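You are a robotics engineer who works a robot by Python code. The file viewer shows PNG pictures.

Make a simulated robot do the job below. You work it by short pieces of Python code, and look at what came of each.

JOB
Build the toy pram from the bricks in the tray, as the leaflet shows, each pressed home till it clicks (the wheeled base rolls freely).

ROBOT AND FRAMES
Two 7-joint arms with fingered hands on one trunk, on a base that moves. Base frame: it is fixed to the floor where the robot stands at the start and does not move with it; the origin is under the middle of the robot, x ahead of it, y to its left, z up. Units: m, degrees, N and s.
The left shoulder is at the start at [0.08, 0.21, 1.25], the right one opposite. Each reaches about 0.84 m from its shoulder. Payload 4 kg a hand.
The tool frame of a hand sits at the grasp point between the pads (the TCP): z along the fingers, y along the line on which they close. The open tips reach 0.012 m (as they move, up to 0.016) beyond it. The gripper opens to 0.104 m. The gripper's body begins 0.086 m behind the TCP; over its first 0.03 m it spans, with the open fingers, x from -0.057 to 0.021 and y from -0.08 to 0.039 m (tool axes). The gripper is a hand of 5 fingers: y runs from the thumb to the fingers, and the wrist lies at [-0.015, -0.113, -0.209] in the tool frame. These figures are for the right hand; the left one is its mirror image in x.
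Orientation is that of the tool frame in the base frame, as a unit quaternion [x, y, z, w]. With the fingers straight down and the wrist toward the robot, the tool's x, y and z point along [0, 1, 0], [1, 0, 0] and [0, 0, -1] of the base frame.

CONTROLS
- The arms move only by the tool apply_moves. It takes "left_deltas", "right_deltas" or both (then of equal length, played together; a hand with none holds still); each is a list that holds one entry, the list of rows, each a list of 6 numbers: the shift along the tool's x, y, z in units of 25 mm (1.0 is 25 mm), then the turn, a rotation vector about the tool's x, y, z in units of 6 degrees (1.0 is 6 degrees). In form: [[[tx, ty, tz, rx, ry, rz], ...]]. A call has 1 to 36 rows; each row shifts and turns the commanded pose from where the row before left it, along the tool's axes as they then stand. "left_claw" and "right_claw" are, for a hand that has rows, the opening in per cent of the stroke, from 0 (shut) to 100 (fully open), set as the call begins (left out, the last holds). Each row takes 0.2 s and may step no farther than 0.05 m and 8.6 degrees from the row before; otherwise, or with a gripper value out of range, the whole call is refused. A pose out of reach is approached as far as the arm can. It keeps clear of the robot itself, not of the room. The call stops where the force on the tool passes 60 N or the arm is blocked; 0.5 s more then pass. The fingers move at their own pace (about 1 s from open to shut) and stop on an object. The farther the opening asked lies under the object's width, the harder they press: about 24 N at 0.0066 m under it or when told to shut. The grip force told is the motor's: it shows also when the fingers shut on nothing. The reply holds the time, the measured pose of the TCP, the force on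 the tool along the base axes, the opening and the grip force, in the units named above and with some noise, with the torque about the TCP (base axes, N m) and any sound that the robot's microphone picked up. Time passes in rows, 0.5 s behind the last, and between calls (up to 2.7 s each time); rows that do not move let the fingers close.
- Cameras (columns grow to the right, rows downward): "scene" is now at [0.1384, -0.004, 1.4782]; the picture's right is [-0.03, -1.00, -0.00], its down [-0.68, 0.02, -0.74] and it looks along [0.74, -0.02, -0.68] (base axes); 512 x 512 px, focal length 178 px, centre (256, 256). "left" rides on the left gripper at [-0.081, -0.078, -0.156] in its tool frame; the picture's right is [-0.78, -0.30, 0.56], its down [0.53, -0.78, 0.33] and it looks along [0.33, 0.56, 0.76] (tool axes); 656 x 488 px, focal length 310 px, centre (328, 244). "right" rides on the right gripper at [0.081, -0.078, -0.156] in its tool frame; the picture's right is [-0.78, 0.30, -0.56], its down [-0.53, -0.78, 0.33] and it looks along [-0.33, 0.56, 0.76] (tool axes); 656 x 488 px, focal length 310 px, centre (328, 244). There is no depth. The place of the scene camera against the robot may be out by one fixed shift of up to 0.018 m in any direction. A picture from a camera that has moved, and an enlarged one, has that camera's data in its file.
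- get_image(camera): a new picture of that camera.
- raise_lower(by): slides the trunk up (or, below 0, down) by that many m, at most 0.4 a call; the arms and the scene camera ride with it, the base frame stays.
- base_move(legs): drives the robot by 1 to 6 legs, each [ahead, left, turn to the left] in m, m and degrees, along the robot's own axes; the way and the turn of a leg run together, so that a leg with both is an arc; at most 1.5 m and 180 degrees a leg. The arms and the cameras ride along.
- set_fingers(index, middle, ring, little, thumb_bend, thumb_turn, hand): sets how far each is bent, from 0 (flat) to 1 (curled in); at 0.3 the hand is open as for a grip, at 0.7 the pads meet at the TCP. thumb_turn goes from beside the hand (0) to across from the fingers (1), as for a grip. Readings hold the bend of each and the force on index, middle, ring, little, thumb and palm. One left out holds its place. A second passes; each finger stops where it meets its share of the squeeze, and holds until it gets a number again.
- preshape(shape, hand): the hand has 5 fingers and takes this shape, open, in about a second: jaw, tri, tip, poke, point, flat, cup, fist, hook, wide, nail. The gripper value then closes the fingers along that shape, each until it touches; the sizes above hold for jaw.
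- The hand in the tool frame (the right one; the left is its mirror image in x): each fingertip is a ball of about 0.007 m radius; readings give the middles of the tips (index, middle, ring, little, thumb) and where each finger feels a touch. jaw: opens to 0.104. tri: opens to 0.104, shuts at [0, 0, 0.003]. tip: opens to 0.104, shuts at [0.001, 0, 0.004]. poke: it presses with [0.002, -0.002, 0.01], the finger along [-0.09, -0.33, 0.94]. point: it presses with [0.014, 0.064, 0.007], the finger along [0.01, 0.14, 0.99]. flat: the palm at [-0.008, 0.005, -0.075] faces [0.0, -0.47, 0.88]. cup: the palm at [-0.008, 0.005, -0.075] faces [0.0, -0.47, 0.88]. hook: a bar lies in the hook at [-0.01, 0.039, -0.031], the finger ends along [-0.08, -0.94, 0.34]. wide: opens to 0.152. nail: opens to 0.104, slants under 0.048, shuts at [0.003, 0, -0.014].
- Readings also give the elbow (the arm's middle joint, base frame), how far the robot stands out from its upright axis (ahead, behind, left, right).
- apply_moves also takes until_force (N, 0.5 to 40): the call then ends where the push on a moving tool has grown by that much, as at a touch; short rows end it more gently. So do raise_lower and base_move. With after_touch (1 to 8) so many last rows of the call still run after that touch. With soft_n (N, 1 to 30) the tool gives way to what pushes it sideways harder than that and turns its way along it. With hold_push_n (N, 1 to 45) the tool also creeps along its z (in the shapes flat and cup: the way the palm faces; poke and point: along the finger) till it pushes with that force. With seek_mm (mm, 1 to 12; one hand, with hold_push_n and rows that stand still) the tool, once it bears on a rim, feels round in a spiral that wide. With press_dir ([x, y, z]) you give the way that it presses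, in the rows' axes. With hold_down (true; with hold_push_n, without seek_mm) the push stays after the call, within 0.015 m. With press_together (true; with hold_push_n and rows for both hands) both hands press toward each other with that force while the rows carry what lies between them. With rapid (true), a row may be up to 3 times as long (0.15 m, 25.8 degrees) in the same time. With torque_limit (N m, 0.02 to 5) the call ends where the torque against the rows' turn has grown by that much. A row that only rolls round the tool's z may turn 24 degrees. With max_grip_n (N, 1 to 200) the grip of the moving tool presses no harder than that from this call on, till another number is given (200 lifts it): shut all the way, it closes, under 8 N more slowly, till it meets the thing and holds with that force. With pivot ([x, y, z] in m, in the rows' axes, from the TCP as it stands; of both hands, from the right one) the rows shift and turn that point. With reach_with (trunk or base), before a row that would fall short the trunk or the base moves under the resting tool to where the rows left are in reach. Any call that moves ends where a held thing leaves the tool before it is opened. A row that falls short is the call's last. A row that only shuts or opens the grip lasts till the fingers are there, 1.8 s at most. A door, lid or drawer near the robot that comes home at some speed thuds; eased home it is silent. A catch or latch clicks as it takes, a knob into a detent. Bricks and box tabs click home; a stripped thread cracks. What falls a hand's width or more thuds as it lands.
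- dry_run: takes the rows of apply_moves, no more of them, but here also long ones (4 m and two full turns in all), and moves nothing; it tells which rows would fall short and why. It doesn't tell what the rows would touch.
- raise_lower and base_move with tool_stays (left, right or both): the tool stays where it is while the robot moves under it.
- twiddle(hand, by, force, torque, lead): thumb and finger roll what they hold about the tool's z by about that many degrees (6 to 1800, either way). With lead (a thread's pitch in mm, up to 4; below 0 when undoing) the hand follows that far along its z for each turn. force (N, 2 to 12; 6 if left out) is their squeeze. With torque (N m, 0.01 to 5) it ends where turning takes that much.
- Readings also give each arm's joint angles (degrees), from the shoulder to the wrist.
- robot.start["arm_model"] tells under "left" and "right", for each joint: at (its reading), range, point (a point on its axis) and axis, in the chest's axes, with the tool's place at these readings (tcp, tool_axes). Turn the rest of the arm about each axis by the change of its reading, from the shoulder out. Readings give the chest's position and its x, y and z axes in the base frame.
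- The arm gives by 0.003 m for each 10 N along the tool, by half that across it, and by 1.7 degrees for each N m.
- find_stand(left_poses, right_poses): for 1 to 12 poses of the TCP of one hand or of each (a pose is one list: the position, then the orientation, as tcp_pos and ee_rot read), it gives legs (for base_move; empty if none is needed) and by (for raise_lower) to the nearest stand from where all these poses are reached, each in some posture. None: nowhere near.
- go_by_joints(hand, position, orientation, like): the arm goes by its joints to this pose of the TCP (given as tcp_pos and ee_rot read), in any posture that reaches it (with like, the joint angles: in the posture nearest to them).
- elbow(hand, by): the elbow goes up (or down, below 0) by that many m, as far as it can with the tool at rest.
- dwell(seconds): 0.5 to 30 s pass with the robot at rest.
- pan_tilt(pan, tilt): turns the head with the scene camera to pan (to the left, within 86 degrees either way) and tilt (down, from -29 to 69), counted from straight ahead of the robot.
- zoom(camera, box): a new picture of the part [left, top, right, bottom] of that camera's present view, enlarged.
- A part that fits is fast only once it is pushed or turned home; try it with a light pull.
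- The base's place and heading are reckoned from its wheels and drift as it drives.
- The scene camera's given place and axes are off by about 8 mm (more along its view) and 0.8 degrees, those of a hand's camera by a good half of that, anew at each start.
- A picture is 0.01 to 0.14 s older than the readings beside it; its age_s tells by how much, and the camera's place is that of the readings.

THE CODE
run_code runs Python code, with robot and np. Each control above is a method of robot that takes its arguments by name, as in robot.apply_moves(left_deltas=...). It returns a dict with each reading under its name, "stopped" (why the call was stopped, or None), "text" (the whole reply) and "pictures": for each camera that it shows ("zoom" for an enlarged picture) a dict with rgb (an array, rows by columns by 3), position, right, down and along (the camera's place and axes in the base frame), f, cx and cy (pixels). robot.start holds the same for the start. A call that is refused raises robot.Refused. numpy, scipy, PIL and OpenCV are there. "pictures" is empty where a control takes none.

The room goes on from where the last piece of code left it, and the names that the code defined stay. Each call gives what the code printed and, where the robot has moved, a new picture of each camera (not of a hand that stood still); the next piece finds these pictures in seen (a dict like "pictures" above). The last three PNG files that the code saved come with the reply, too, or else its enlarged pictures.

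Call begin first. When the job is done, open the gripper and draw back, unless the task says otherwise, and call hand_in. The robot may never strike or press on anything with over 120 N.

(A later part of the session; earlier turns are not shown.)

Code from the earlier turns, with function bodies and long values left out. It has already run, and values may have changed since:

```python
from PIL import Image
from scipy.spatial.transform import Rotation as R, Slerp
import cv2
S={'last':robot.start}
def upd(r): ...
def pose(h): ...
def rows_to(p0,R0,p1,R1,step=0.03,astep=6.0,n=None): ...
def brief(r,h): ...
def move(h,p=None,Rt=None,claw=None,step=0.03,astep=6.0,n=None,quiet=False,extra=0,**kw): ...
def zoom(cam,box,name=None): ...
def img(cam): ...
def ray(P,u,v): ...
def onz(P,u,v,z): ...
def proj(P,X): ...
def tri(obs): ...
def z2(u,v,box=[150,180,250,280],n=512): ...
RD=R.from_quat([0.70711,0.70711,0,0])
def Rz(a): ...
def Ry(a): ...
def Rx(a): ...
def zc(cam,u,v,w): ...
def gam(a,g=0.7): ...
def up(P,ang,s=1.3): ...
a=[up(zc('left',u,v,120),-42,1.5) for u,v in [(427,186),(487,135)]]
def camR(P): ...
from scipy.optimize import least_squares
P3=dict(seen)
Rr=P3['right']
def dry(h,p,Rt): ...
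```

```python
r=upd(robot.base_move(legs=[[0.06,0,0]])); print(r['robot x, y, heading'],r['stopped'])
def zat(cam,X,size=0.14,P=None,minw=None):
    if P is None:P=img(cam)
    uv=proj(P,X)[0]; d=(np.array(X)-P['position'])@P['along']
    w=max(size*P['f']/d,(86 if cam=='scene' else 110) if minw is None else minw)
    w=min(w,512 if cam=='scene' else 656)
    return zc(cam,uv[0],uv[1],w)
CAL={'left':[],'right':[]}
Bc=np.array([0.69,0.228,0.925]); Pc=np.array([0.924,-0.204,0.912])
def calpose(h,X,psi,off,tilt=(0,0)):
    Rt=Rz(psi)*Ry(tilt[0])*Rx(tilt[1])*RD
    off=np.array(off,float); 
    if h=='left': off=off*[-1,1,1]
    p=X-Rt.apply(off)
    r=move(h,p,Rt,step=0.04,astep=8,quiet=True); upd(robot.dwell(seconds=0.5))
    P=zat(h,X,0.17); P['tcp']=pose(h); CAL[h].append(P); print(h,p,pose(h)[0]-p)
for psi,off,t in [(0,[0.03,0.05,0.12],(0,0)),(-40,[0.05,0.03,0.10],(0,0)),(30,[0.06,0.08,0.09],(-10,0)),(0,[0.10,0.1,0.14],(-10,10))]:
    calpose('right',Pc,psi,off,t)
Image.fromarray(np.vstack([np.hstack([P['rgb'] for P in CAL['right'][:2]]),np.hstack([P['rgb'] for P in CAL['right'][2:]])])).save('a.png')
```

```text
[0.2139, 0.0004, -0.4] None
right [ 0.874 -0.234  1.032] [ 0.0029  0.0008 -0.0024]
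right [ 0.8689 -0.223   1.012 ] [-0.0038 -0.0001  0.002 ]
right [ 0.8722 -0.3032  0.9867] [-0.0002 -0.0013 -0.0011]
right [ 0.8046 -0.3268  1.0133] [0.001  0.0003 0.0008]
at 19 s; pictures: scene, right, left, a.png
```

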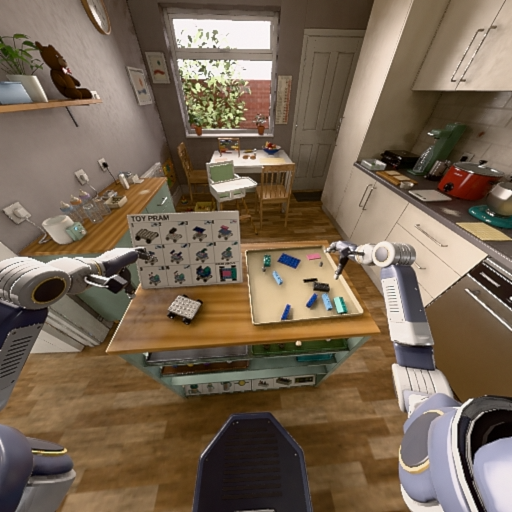

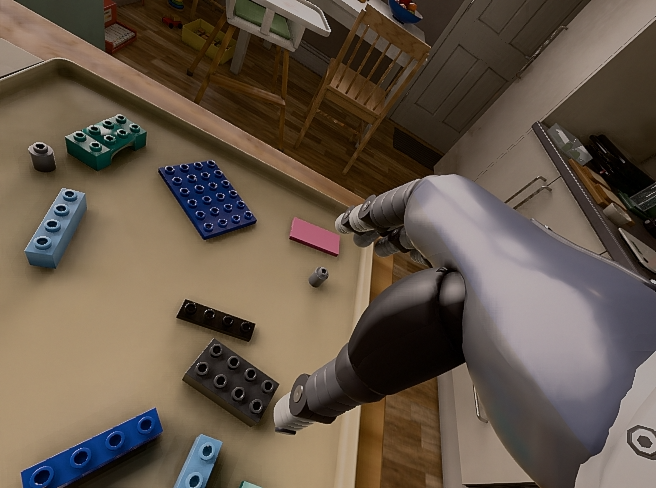

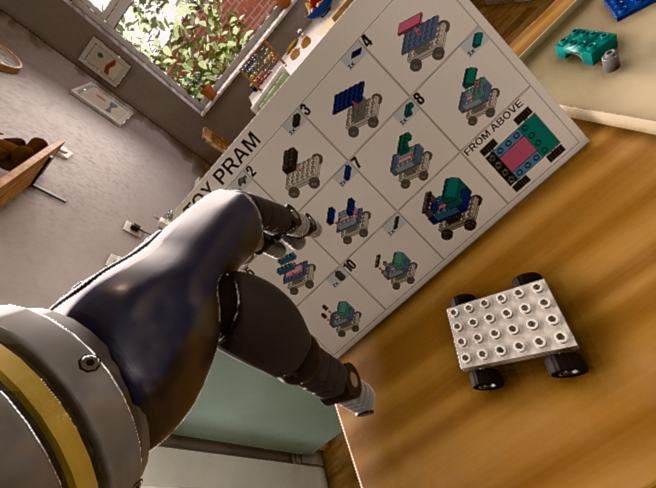

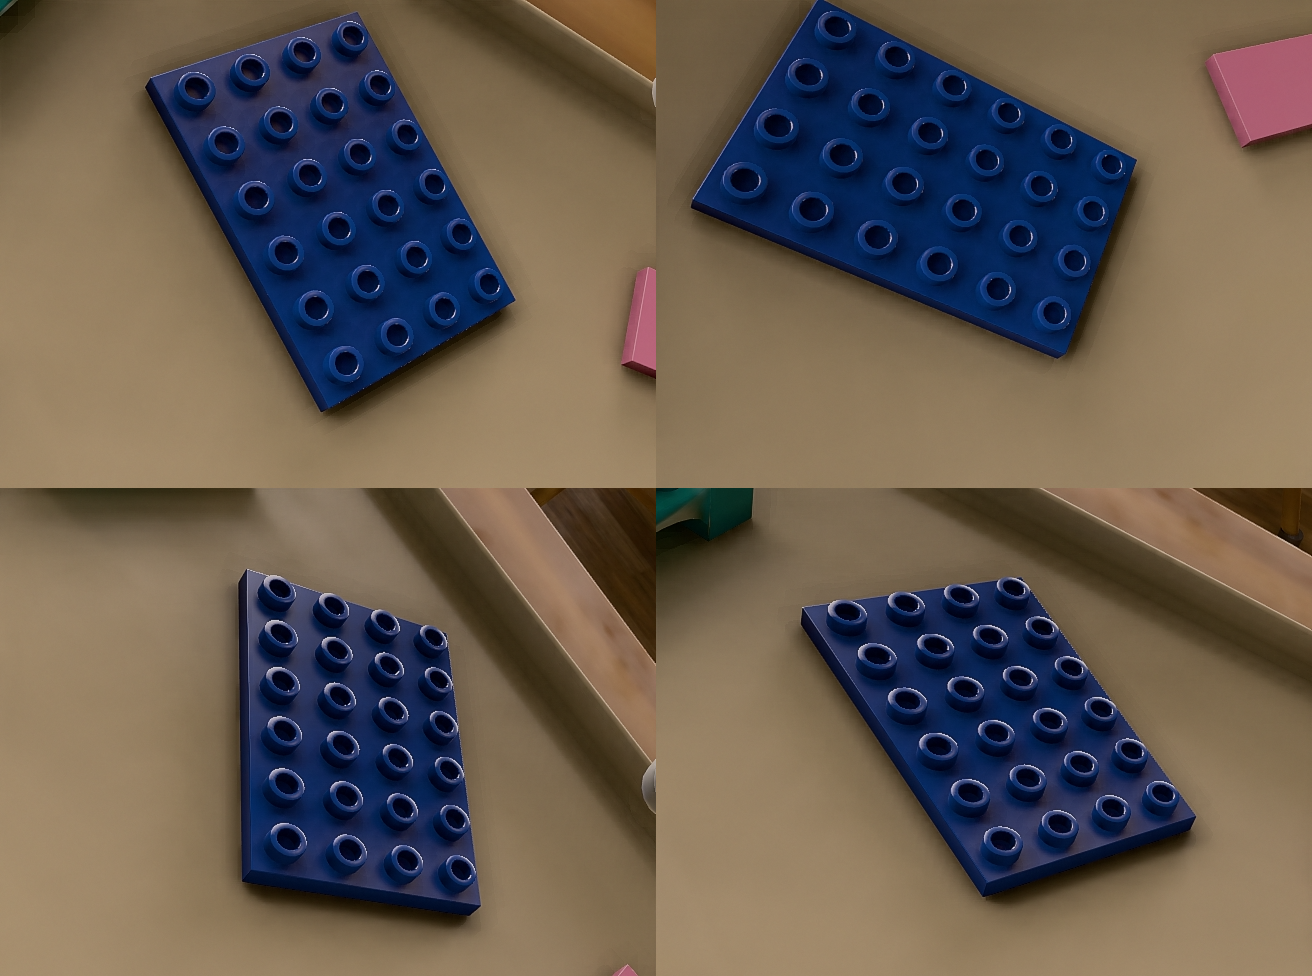

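```python
for psi,off,t in [(-75,[0.04,0.02,0.08],(0,0)),(0,[0.03,0.0,0.06],(0,0)),(0,[0.10,0.02,0.10],(0,-12))]:
    calpose('right',Pc,psi,off,t)
for psi,off,t in [(-10,[0.05,0.03,0.13],(0,0)),(-50,[0.04,0.04,0.10],(0,0)),(-90,[0.03,0.02,0.08],(0,0)),(-90,[0.04,0.02,0.08],(-25,0)),(-45,[0.09,0.03,0.12],(-10,10)),(15,[0.02,0.03,0.08],(0,0))]:
    calpose('left',Bc,psi,off,t)
def grid(ims,nc=2,s=1.0):
    ims=[(i['rgb'] if isinstance(i,dict) else i) for i in ims]
    H=max(i.shape[0] for i in ims);W=max(i.shape[1] for i in ims)
    ims=[np.pad(i,((0,H-i.shape[0]),(0,W-i.shape[1]),(0,0))) for i in ims]
    while len(ims)%nc: ims.append(np.zeros_like(ims[0]))
    g=np.vstack([np.hstack(ims[i:i+nc]) for i in range(0,len(ims),nc)])
    if s!=1: g=cv2.resize(g,None,fx=s,fy=s,interpolation=cv2.INTER_AREA)
    return g
def save(a,n='a.png'): Image.fromarray(a['rgb'] if isinstance(a,dict) else a).save(n)
save(grid(CAL['left'],3,0.7),'a.png')
```

```text
right [ 0.8802 -0.195   0.992 ] [-0.0009  0.0011  0.    ]
right [ 0.924 -0.234  0.972] [ 0.0008 -0.0005 -0.0007]
right [ 0.904  -0.281   1.0306] [-0.001   0.0002  0.0012]
left [0.6691 0.2824 1.055 ] [-0.0006  0.0002 -0.0006]
left [0.6949 0.2844 1.025 ] [ 0.0003 -0.0007 -0.0001]
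left [0.72  0.248 1.005] [0.001  0.0012 0.0013]
left [0.73   0.2799 0.9891] [-0.0001 -0.0005 -0.0011]
left [0.7006 0.3133 1.0516] [-0.0011  0.      0.0007]
left [0.6558 0.2396 1.005 ] [ 0.0013  0.     -0.0003]
at 38 s; pictures: scene, right, left, a.png
```

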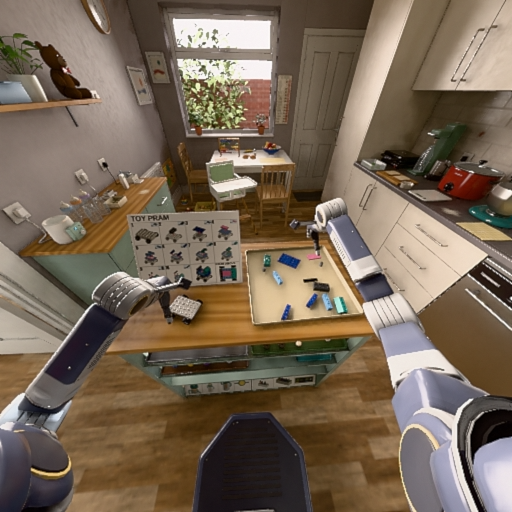

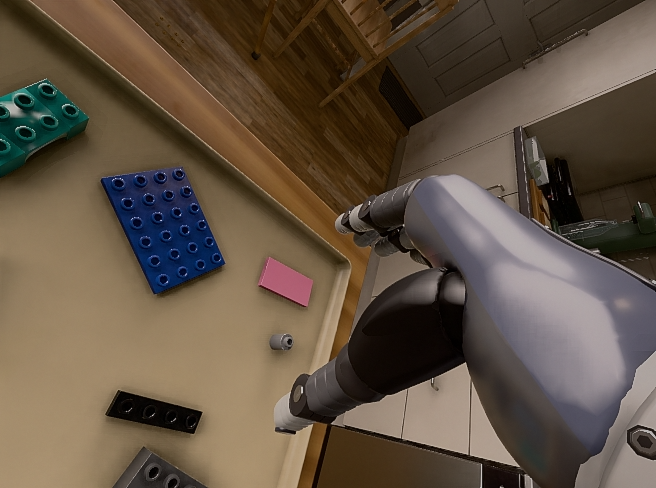

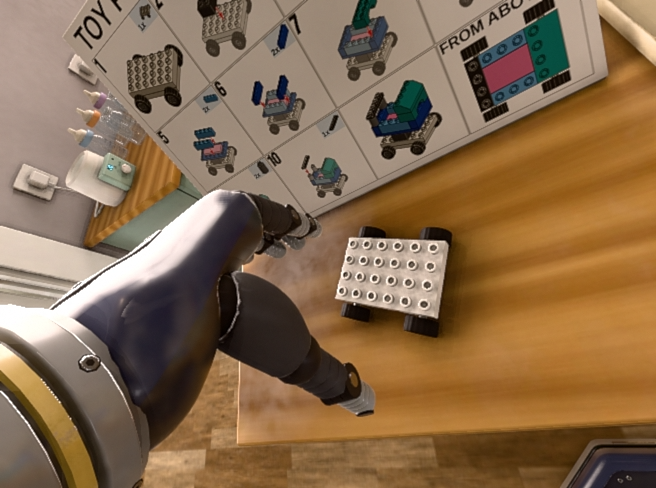

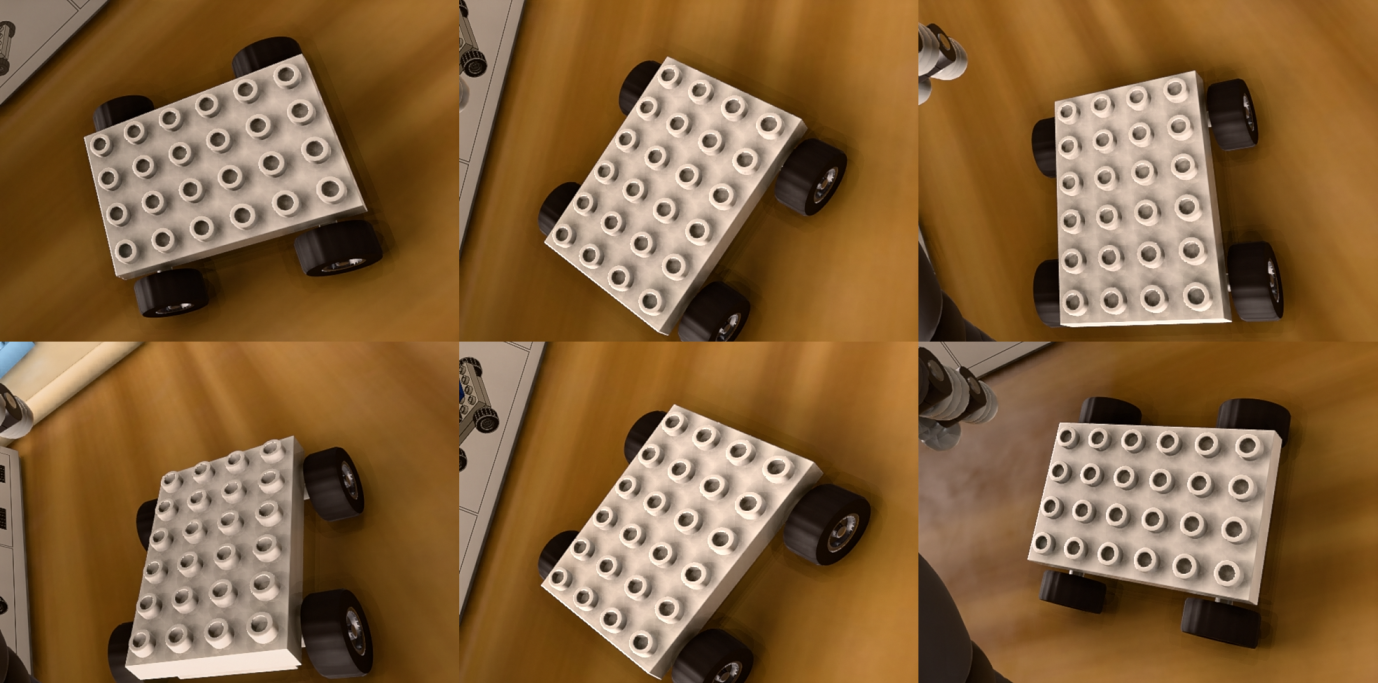

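```python
def gradimg(P,sig=1.2):
    key='g%.1f'%sig
    if key not in P:
        a=np.sqrt(P['rgb'].astype(np.float32)+4)*16
        a=cv2.GaussianBlur(a,(0,0),sig)
        P[key]=(cv2.Sobel(a,cv2.CV_32F,1,0,ksize=3)/8,cv2.Sobel(a,cv2.CV_32F,0,1,ksize=3)/8)
    return P[key]
def samp(a,uv):
    sh=uv.shape[:-1]; q=uv.reshape(-1,2).astype(np.float32)
    n=len(q); W=1024; m=-(-n//W)*W; q=np.vstack([q,np.zeros((m-n,2),np.float32)]).reshape(-1,W,2)
    o=cv2.remap(a,q[...,0]-0.5,q[...,1]-0.5,cv2.INTER_LINEAR,borderMode=cv2.BORDER_CONSTANT)
    return o.reshape(m,-1)[:n].reshape(sh+(-1,))
TH=np.linspace(0,2*np.pi,32,endpoint=False)
def ring(P,C,Rm,rad):
    d=np.stack([np.cos(TH),np.sin(TH),0*TH],1)@Rm.T
    t=np.stack([-np.sin(TH),np.cos(TH),0*TH],1)@Rm.T
    a=proj(P,C+rad*d);b=proj(P,C+rad*d+1e-4*t);c=proj(P,C)
    tt=b-a;n=np.stack([tt[:,1],-tt[:,0]],1);n/=np.linalg.norm(n,axis=1)[:,None]
    n*=np.sign(((a-c)*n).sum(1))[:,None]
    return a,n
def ringscore(P,Cs,Rm,sh,rin=0.003,rout=0.0048,sig=1.2):
    gx,gy=gradimg(P,sig);out=np.zeros((len(Cs),len(sh)))
    for i,C in enumerate(Cs):
        for rad,w in((rin,1),(rout,0.7)):
            a,n=ring(P,C,Rm,rad); uv=a[None]+sh[:,None]
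            g=samp(gx,uv)*n[None,:,0,None]+samp(gy,uv)*n[None,:,1,None]
            g=np.linalg.norm(g,axis=-1)
            out[i]+=w*np.sqrt(g).mean(1)
    return out
def shifts(r,s):
    a=np.arange(-r,r+1e-6,s);return np.stack(np.meshgrid(a,a),-1).reshape(-1,2)
def studs(nx,ny,p=0.016,z=0):
    return np.array([[(i-(nx-1)/2)*p,(j-(ny-1)/2)*p,z] for i in range(nx) for j in range(ny)])
def findstuds(P,Cs,Rm,coarse=20,fine=5,**k):
    s0=np.zeros(2)
    if coarse:
        sh=shifts(coarse,2); sc=ringscore(P,Cs,Rm,sh,sig=1.5,**k).sum(0); s0=sh[sc.argmax()]
    out=[]
    for C in Cs:
        sh=shifts(fine,1)+s0; s=sh[ringscore(P,[C],Rm,sh,**k)[0].argmax()]
        sh=shifts(1,.2)+s; s=sh[ringscore(P,[C],Rm,sh,**k)[0].argmax()]
        out.append(proj(P,C)[0]+s)
    return np.array(out)
Cr=CAL['right'];Cl=CAL['left']
A=[tri([(Cr[0],*a),(Cr[1],b[0]-656,b[1]),(Cr[2],c[0],c[1]-488),(Cr[3],d[0]-656,d[1]-488)]) for a,b,c,d in [((196,89),(744,179),(278,591),(847,610)),((351,36),(835,27),(433,638),(1013,588)),((345,362),(1054,312),(289,838),(1002,841)),((487,284),(1110,163),(461,870),(1162,794))]]
for a in A:print(a)
print(np.linalg.norm(A[0][0]-A[2][0])/5,np.linalg.norm(A[0][0]-A[1][0])/3)
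def gl(k,u,v): return (Cl[k],u/0.7-656*(k%3),v/0.7-488*(k//3))
B=[tri([gl(0,*a),gl(1,*b),gl(2,*c),gl(5,*d)]) for a,b,c,d in [((99,144),(562,234),(1072,302),(1066,436)),((286,74),(668,75),(1066,111),(1247,445)),((125,250),(651,300),(1195,294),(1041,542)),((330,188),(770,123),(1174,89),(1227,571))]]
for a in B:print(a)
print(np.linalg.norm(B[0][0]-B[1][0])/5,np.linalg.norm(B[0][0]-B[2][0])/3)
```

```text
(array([ 0.9495, -0.154 ,  0.9005]), [np.float64(0.0020329854645327514), np.float64(0.001740603171447341), np.float64(0.0012314213770512794), np.float64(0.0014310812051758445)])
(array([ 0.9905, -0.1813,  0.9005]), [np.float64(0.0019411122686255687), np.float64(0.0015365569907032064), np.float64(0.0005481011394616638), np.float64(0.0010548407838317385)])
(array([ 0.9036, -0.2223,  0.9017]), [np.float64(0.0017045840942802961), np.float64(0.001541132306050649), np.float64(0.0006115882760845191), np.float64(0.00123245219263749)])
(array([ 0.9448, -0.2497,  0.9012]), [np.float64(0.0019356439879981955), np.float64(0.0017114283910808694), np.float64(0.0004999490204141572), np.float64(0.0013842917263552973)])
0.016447002781631317 0.01639558603365544
(array([0.7353, 0.2592, 0.9248]), [np.float64(0.0018690696346956137), np.float64(0.0014496295316954418), np.float64(0.0028659295449281535), np.float64(0.0025215391367441192)])
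(array([0.7073, 0.1885, 0.9238]), [np.float64(0.0013577721131588037), np.float64(0.001395283635738235), np.float64(0.00269540370420027), np.float64(0.002173233301920562)])
(array([0.6927, 0.2758, 0.9256]), [np.float64(0.00195488579732534), np.float64(0.0013825925525111334), np.float64(0.00309626011787974), np.float64(0.0022220184132883914)])
(array([0.6651, 0.2053, 0.9234]), [np.float64(0.0016928792455690386), np.float64(0.0008748274272111407), np.float64(0.002838042367789633), np.float64(0.0018403572383847387)])
0.015204499667812382 0.015254593241661089
at 38 s; pictures: none, as the robot has not moved
```

```python
def cam_corr(P,c):
    Q=dict(P);Rc=camR(P);Rn=(Rc*R.from_rotvec(c[3:6])).as_matrix()
    Q['position']=np.array(P['position'])+Rc.apply(c[:3]);Q['right'],Q['down'],Q['along']=Rn.T
    return Q
def calib(views,c0,yaw0,pitch0,freep=True):
    obs=[]
    x=np.r_[np.zeros(6),c0,0,0,np.radians(yaw0),pitch0]
    def pts(x): 
        Rm=R.from_euler('xyz',x[9:12]);return Rm.apply(studs(6,4,x[12]))+x[6:9],Rm.as_matrix()
    for it in range(3):
        X,Rm=pts(x)
        obs=[findstuds(cam_corr(P,x[:6]),X,Rm,coarse=18 if it==0 else 8,fine=5 if it==0 else 2) for P in views]
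        def res(x):
            X,_=pts(x)
            return np.r_[np.concatenate([(proj(cam_corr(P,x[:6]),X)-o).ravel() for P,o in zip(views,obs)]),0 if freep else (x[12]-0.016)*1e6]
        s=least_squares(res,x,loss='soft_l1',x_scale=0.001);x=s.x
    e=res(x)[:-1].reshape(len(views),-1,2)
    print('cam',x[:3]*1000,np.degrees(x[3:6]),'obj',x[6:9],np.degrees(x[9:12]),'pitch',x[12]);print('mean',e.mean(1).round(1).tolist(),'sd',e.std(1).round(2).tolist())
    return x,obs
d=A[2][0]-A[0][0]; xr,obr=calib(Cr,np.mean([a[0] for a in A],0),np.degrees(np.arctan2(d[1],d[0])),0.0164)
d=B[1][0]-B[0][0]; xl,obl=calib(Cl,np.mean([a[0] for a in B],0),np.degrees(np.arctan2(d[1],d[0])),0.0152)
def mark(P,o):
    a=gam(P['rgb']).copy()
    for u,v in o: cv2.circle(a,(int(u*16-8),int(v*16-8)),24,(255,0,0),-1,cv2.LINE_AA,4)
    return a
save(grid([mark(Cr[2],obr[2]),mark(Cr[4],obr[4]),mark(Cl[3],obl[3]),mark(Cl[2],obl[2])]))
```

```text
cam [-1.9784  4.4142 10.7526] [ 0.7514 -0.1108 -0.328 ] obj [ 0.9454 -0.2028  0.9003] [   0.3213    0.0276 -123.0013] pitch 0.015894429426978194
mean [[-6.1, -0.3], [0.4, 6.1], [-0.2, -2.3], [0.7, 0.4], [-1.0, -0.6], [1.2, 0.7], [0.3, -0.1]] sd [[0.2, 0.14], [0.2, 0.3], [0.14, 0.14], [0.17, 0.08], [0.22, 0.22], [0.24, 0.24], [0.14, 0.09]]
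cam [ 1.4705  2.3146 -9.9289] [ 0.7352 -0.0909 -0.703 ] obj [0.7    0.2299 0.919 ] [   0.3397   -0.3648 -111.7295] pitch 0.016018707402072525
mean [[-0.5, 0.8], [1.2, -1.2], [1.0, 0.2], [-1.5, 0.9], [-0.1, -0.4], [0.0, -0.1]] sd [[0.16, 0.08], [0.17, 0.16], [0.65, 0.58], [0.13, 0.72], [0.28, 0.31], [0.16, 0.37]]
at 38 s; pictures: a.png
```

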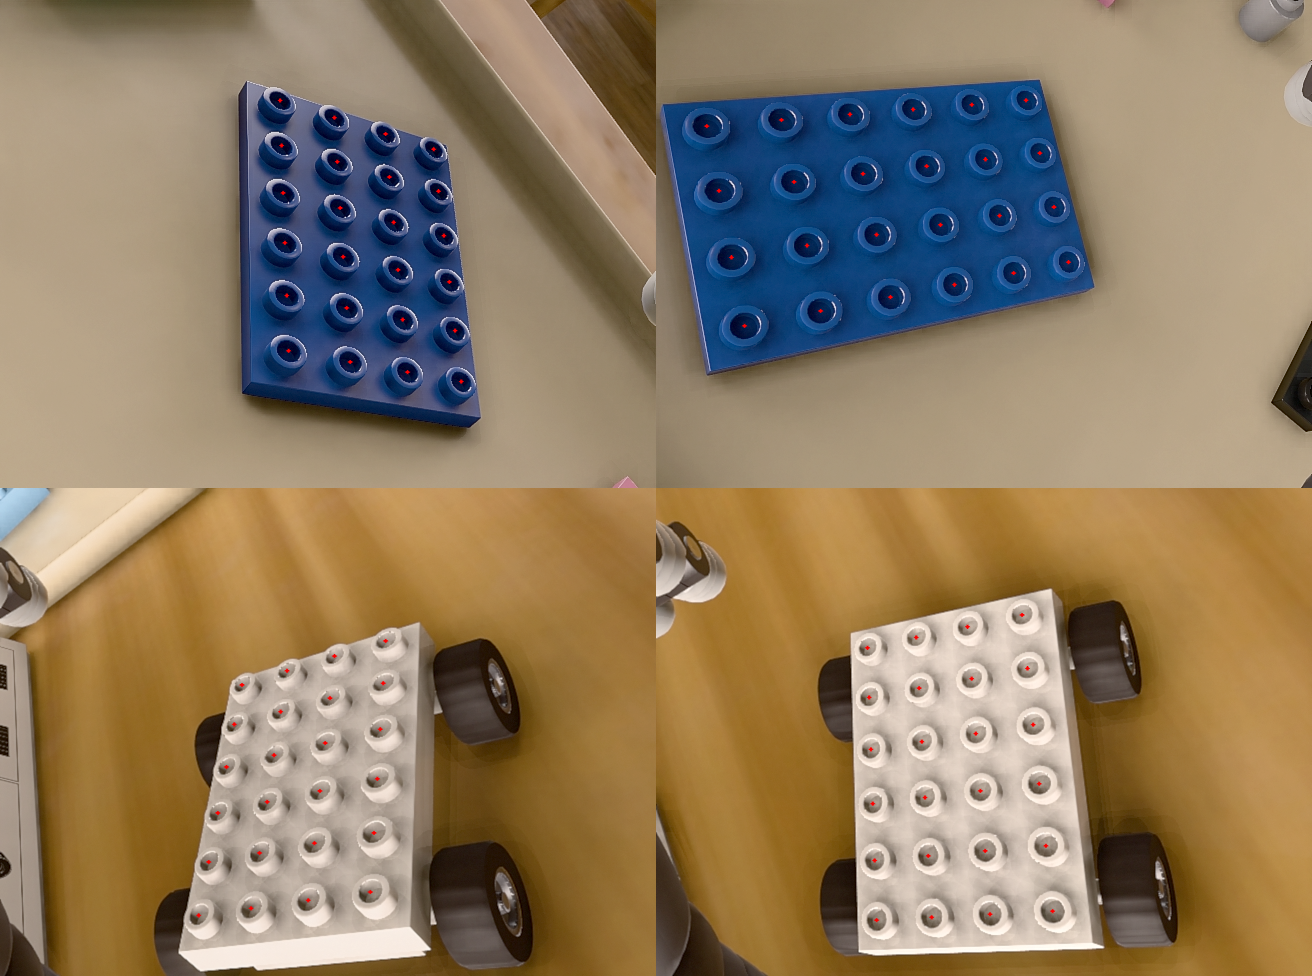

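```python
move('left',[0.60,0.42,1.06],Rz(-45)*RD)
Bc=xl[6:9]
n0=len(CAL['right'])
move('right',[0.72,-0.1,1.05],Rz(20)*RD)
for psi,off,t in [(40,[0.04,0.05,0.11],(0,0)),(90,[0.05,0.04,0.09],(0,0)),(60,[0.04,0.03,0.06],(-20,0)),(10,[0.02,0.03,0.07],(0,0)),(30,[0.10,0.05,0.1],(0,-10))]:
    calpose('right',Bc,psi,off,t); print(S['last']['robot x, y, heading'],S['last']['chest position'],S['last']['chest axes'][2])
Cr2=CAL['right'][n0:]
xr2,obr2=calib([cam_corr(P,xr[:6]) for P in Cr2],Bc,np.degrees(xl[11]),0.016,False)
xr3,_=calib([cam_corr(P,xr[:6]) for P in Cr[2:7]],xr[6:9],np.degrees(xr[11]),0.016,False)
```

```text
left t 41.0 pos [0.5997, 0.4215, 1.0607] q [0.924, 0.383, -0.002, 0.0] F [1.1, 0.4, 0.1] M [-0.01, -0.02, 0.01] w 0.1036 g 0.1 stop: None
right t 44.1 pos [0.7201, -0.104, 1.0493] q [0.574, 0.819, 0.002, -0.001] F [-0.4, 0.3, -0.3] M [-0.03, -0.03, 0.02] w 0.1038 g 0.1 stop: None
right [0.6874 0.1671 1.029 ] [ 0.0002  0.0009 -0.0024]
[0.2136, 0.0004, -0.4] [0.2159, 0.0026, 1.2502] [0.0022, 0.0018, 1.0]
right [0.75   0.1899 1.009 ] [-0.0004  0.      0.0016]
[0.2136, 0.0004, -0.4] [0.2171, 0.0019, 1.2505] [0.0026, 0.0019, 1.0]
right [0.7102 0.1677 0.9651] [-0.0009  0.0002  0.0008]
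[0.2136, 0.0004, -0.4] [0.2168, 0.002, 1.25] [0.002, 0.0015, 1.0]
right [0.6739 0.205  0.989 ] [0.0008 0.0005 0.002 ]
[0.2136, 0.0004, -0.4] [0.2159, 0.0017, 1.2513] [0.0021, 0.0022, 1.0]
right [0.6972 0.1346 1.0349] [ 0.0007 -0.0026 -0.0009]
[0.2136, 0.0004, -0.4] [0.2166, 0.0015, 1.2506] [0.0022, 0.0017, 1.0]
cam [ 2.4972  0.5945 -2.5576] [ 0.0583 -0.1173  0.7491] obj [0.6996 0.23   0.9219] [   0.0819    1.0689 -111.7601] pitch 0.016000222139493012
mean [[-0.5, -0.6], [0.4, 2.1], [-1.5, -0.9], [3.3, 0.9], [-0.2, -0.5]] sd [[0.25, 0.23], [0.22, 0.76], [0.59, 0.55], [1.21, 0.8], [0.65, 0.5]]
cam [-0.766  -0.5616 -2.1096] [ 0.0125  0.2781 -0.3515] obj [ 0.9452 -0.2027  0.9004] [   0.3818   -0.3039 -122.8457] pitch 0.015999933493048513
mean [[-1.0, -1.3], [0.2, 0.6], [-0.5, -0.0], [0.3, 1.1], [1.0, -0.5]] sd [[0.28, 0.25], [0.38, 0.2], [0.3, 0.27], [0.19, 0.19], [0.16, 0.18]]
at 55 s; pictures: scene, right, left, 122_zoom.png, 126_zoom.png, 130_zoom.png
```

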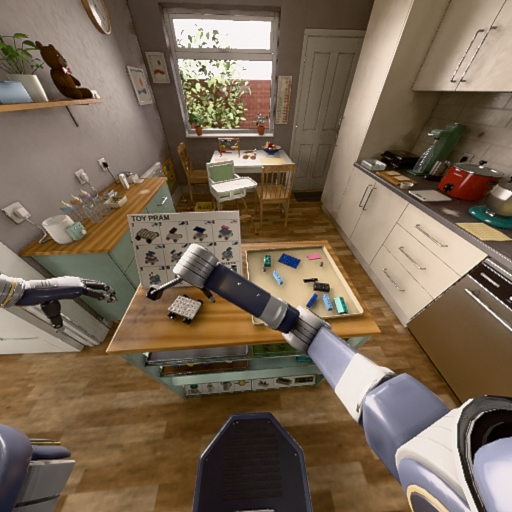

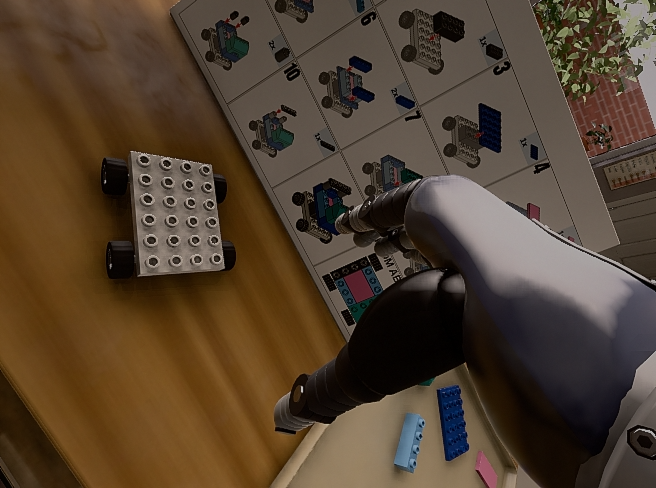

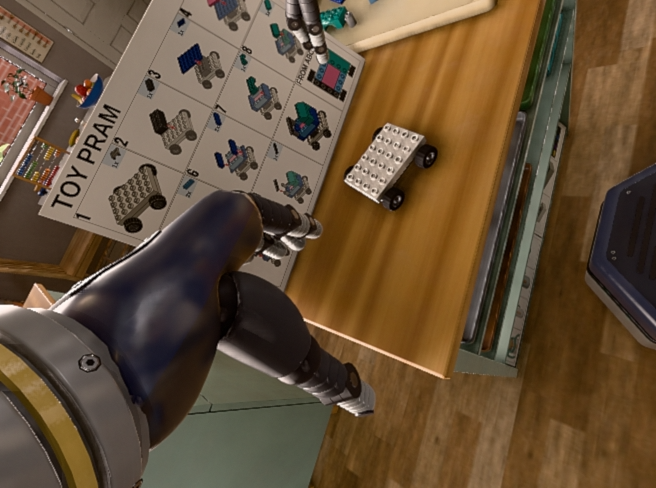

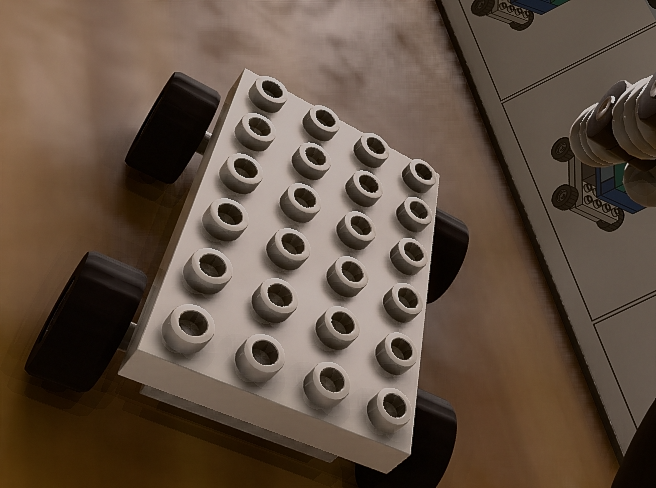

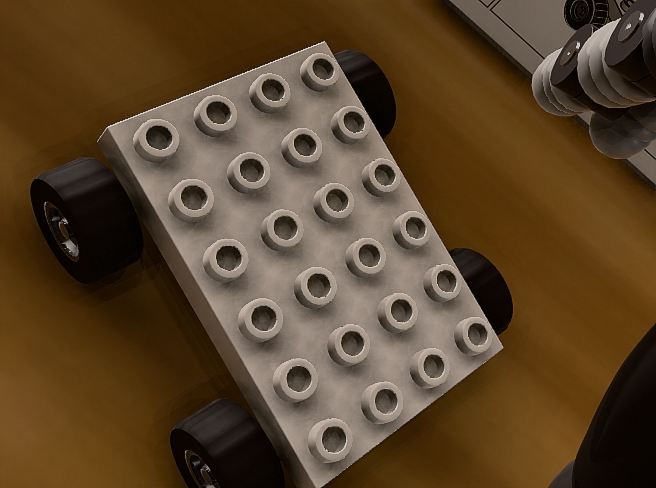

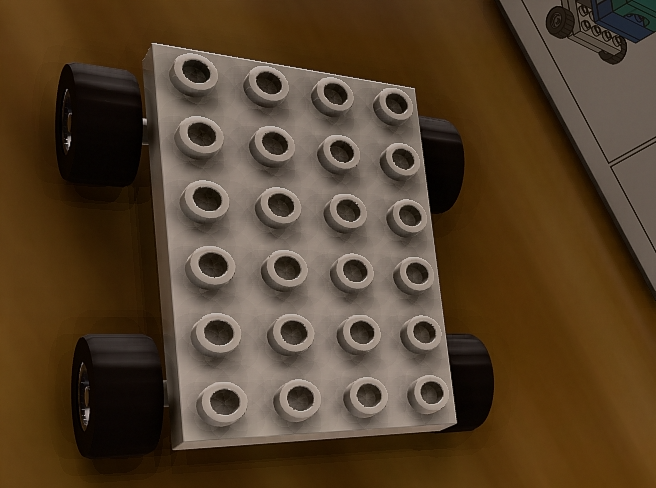

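```python
V=[('right',P,o,0) for P,o in zip(Cr[:7],obr)]+[('right',P,o,1) for P,o in zip(Cr2,obr2)]+[('left',P,o,1) for P,o in zip(Cl,obl)]
def res(x):
    out=[]
    for k,(h,P,o,ob) in enumerate(V):
        c=x[:6] if h=='right' else x[6:12]; q=x[12+4*ob:16+4*ob]; e=x[20+6*k:26+6*k]
        X=Rz(np.degrees(q[3])).apply(studs(6,4))+q[:3]
        t=P['tcp'][0]
        X=R.from_rotvec(e[3:]).apply(X-t)+t+e[:3]
        out.append(np.clip((proj(cam_corr(P,c),X)-o).ravel()/0.5,-50,50)); out.append(e[:3]/0.0006); out.append(e[3:]/np.radians(0.2))
    return np.concatenate(out)
x0=np.r_[xr[:6],xl[:6],xr[6:9],xr[11],xl[6:9],xl[11],np.zeros(6*len(V))]
s=least_squares(res,x0,x_scale=0.001,loss='soft_l1');x=s.x
print(x[:3]*1e3,np.degrees(x[3:6]));print(x[6:9]*1e3,np.degrees(x[9:12]));print(x[12:15],np.degrees(x[15]),x[16:19],np.degrees(x[19]))
E=x[20:].reshape(-1,6);print(np.c_[E[:,:3]*1e3,np.degrees(E[:,3:])].round(2))
CC={'right':x[:6].copy(),'left':x[6:12].copy(),'scene':np.zeros(6)}
Bq=x[16:20].copy();Pq=x[12:16].copy()
X=Rz(np.degrees(Bq[3])).apply(studs(6,4))+Bq[:3]
for i in range(5):
    upd(robot.dwell(seconds=0.7))
    P=cam_corr(zat('right',Bq[:3],0.17),CC['right'])
    o=findstuds(P,X,np.eye(3),10,2);print((o-proj(P,X)).mean(0),P['position'],P['age_s'])
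```

```text
[-0.7203  3.5441 10.8216] [ 0.4992 -0.362  -0.1639]
[  1.2424  -1.4411 -10.8766] [ 0.073  -0.1009 -0.4403]
[ 0.9462 -0.2031  0.899 ] -123.20084535606863 [0.6993 0.2302 0.9203] -111.56021011957117
[[-0.05 -0.97  0.37 -0.15 -0.08 -0.01]
 [ 0.67 -0.1   0.35  0.01 -0.18 -0.01]
 [ 0.25  0.15 -0.18 -0.08  0.05  0.01]
 [ 0.33  0.76 -0.26  0.02 -0.01  0.03]
 [-1.08 -0.26  0.37  0.01  0.01  0.  ]
 [-0.11  0.14 -0.48  0.03 -0.04 -0.01]
 [-0.32  0.11 -0.14  0.09 -0.   -0.07]
 [ 0.03 -0.31 -0.34 -0.03  0.01  0.  ]
 [-0.35 -0.   -0.26 -0.04 -0.02 -0.  ]
 [ 0.26  0.11  0.49 -0.1   0.01 -0.05]
 [-0.38  1.1   0.48  0.05 -0.08  0.07]
 [-0.29 -0.97  0.07 -0.05  0.03 -0.  ]
 [ 0.11 -0.27 -0.34 -0.07  0.02  0.01]
 [ 0.33  0.33  0.02  0.04 -0.09 -0.03]
 [ 0.73 -0.59 -0.82  0.02 -0.07  0.08]
 [-0.22  1.21  0.5  -0.04  0.07 -0.07]
 [-0.64  0.46  0.46  0.01  0.01  0.07]
 [ 0.55 -0.49 -0.32 -0.02 -0.   -0.09]]
[0.6083 4.3667] [0.5813 0.1809 1.1651] 0.1
[0.3917 4.075 ] [0.5813 0.181  1.1651] 0.102
[0.4167 4.1333] [0.5813 0.181  1.1651] 0.071
[0.4167 4.125 ] [0.5813 0.181  1.1651] 0.074
[0.5333 4.4333] [0.5813 0.1809 1.1651] 0.076
at 58 s; pictures: scene, 140_zoom.png, 143_zoom.png, 146_zoom.png
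```

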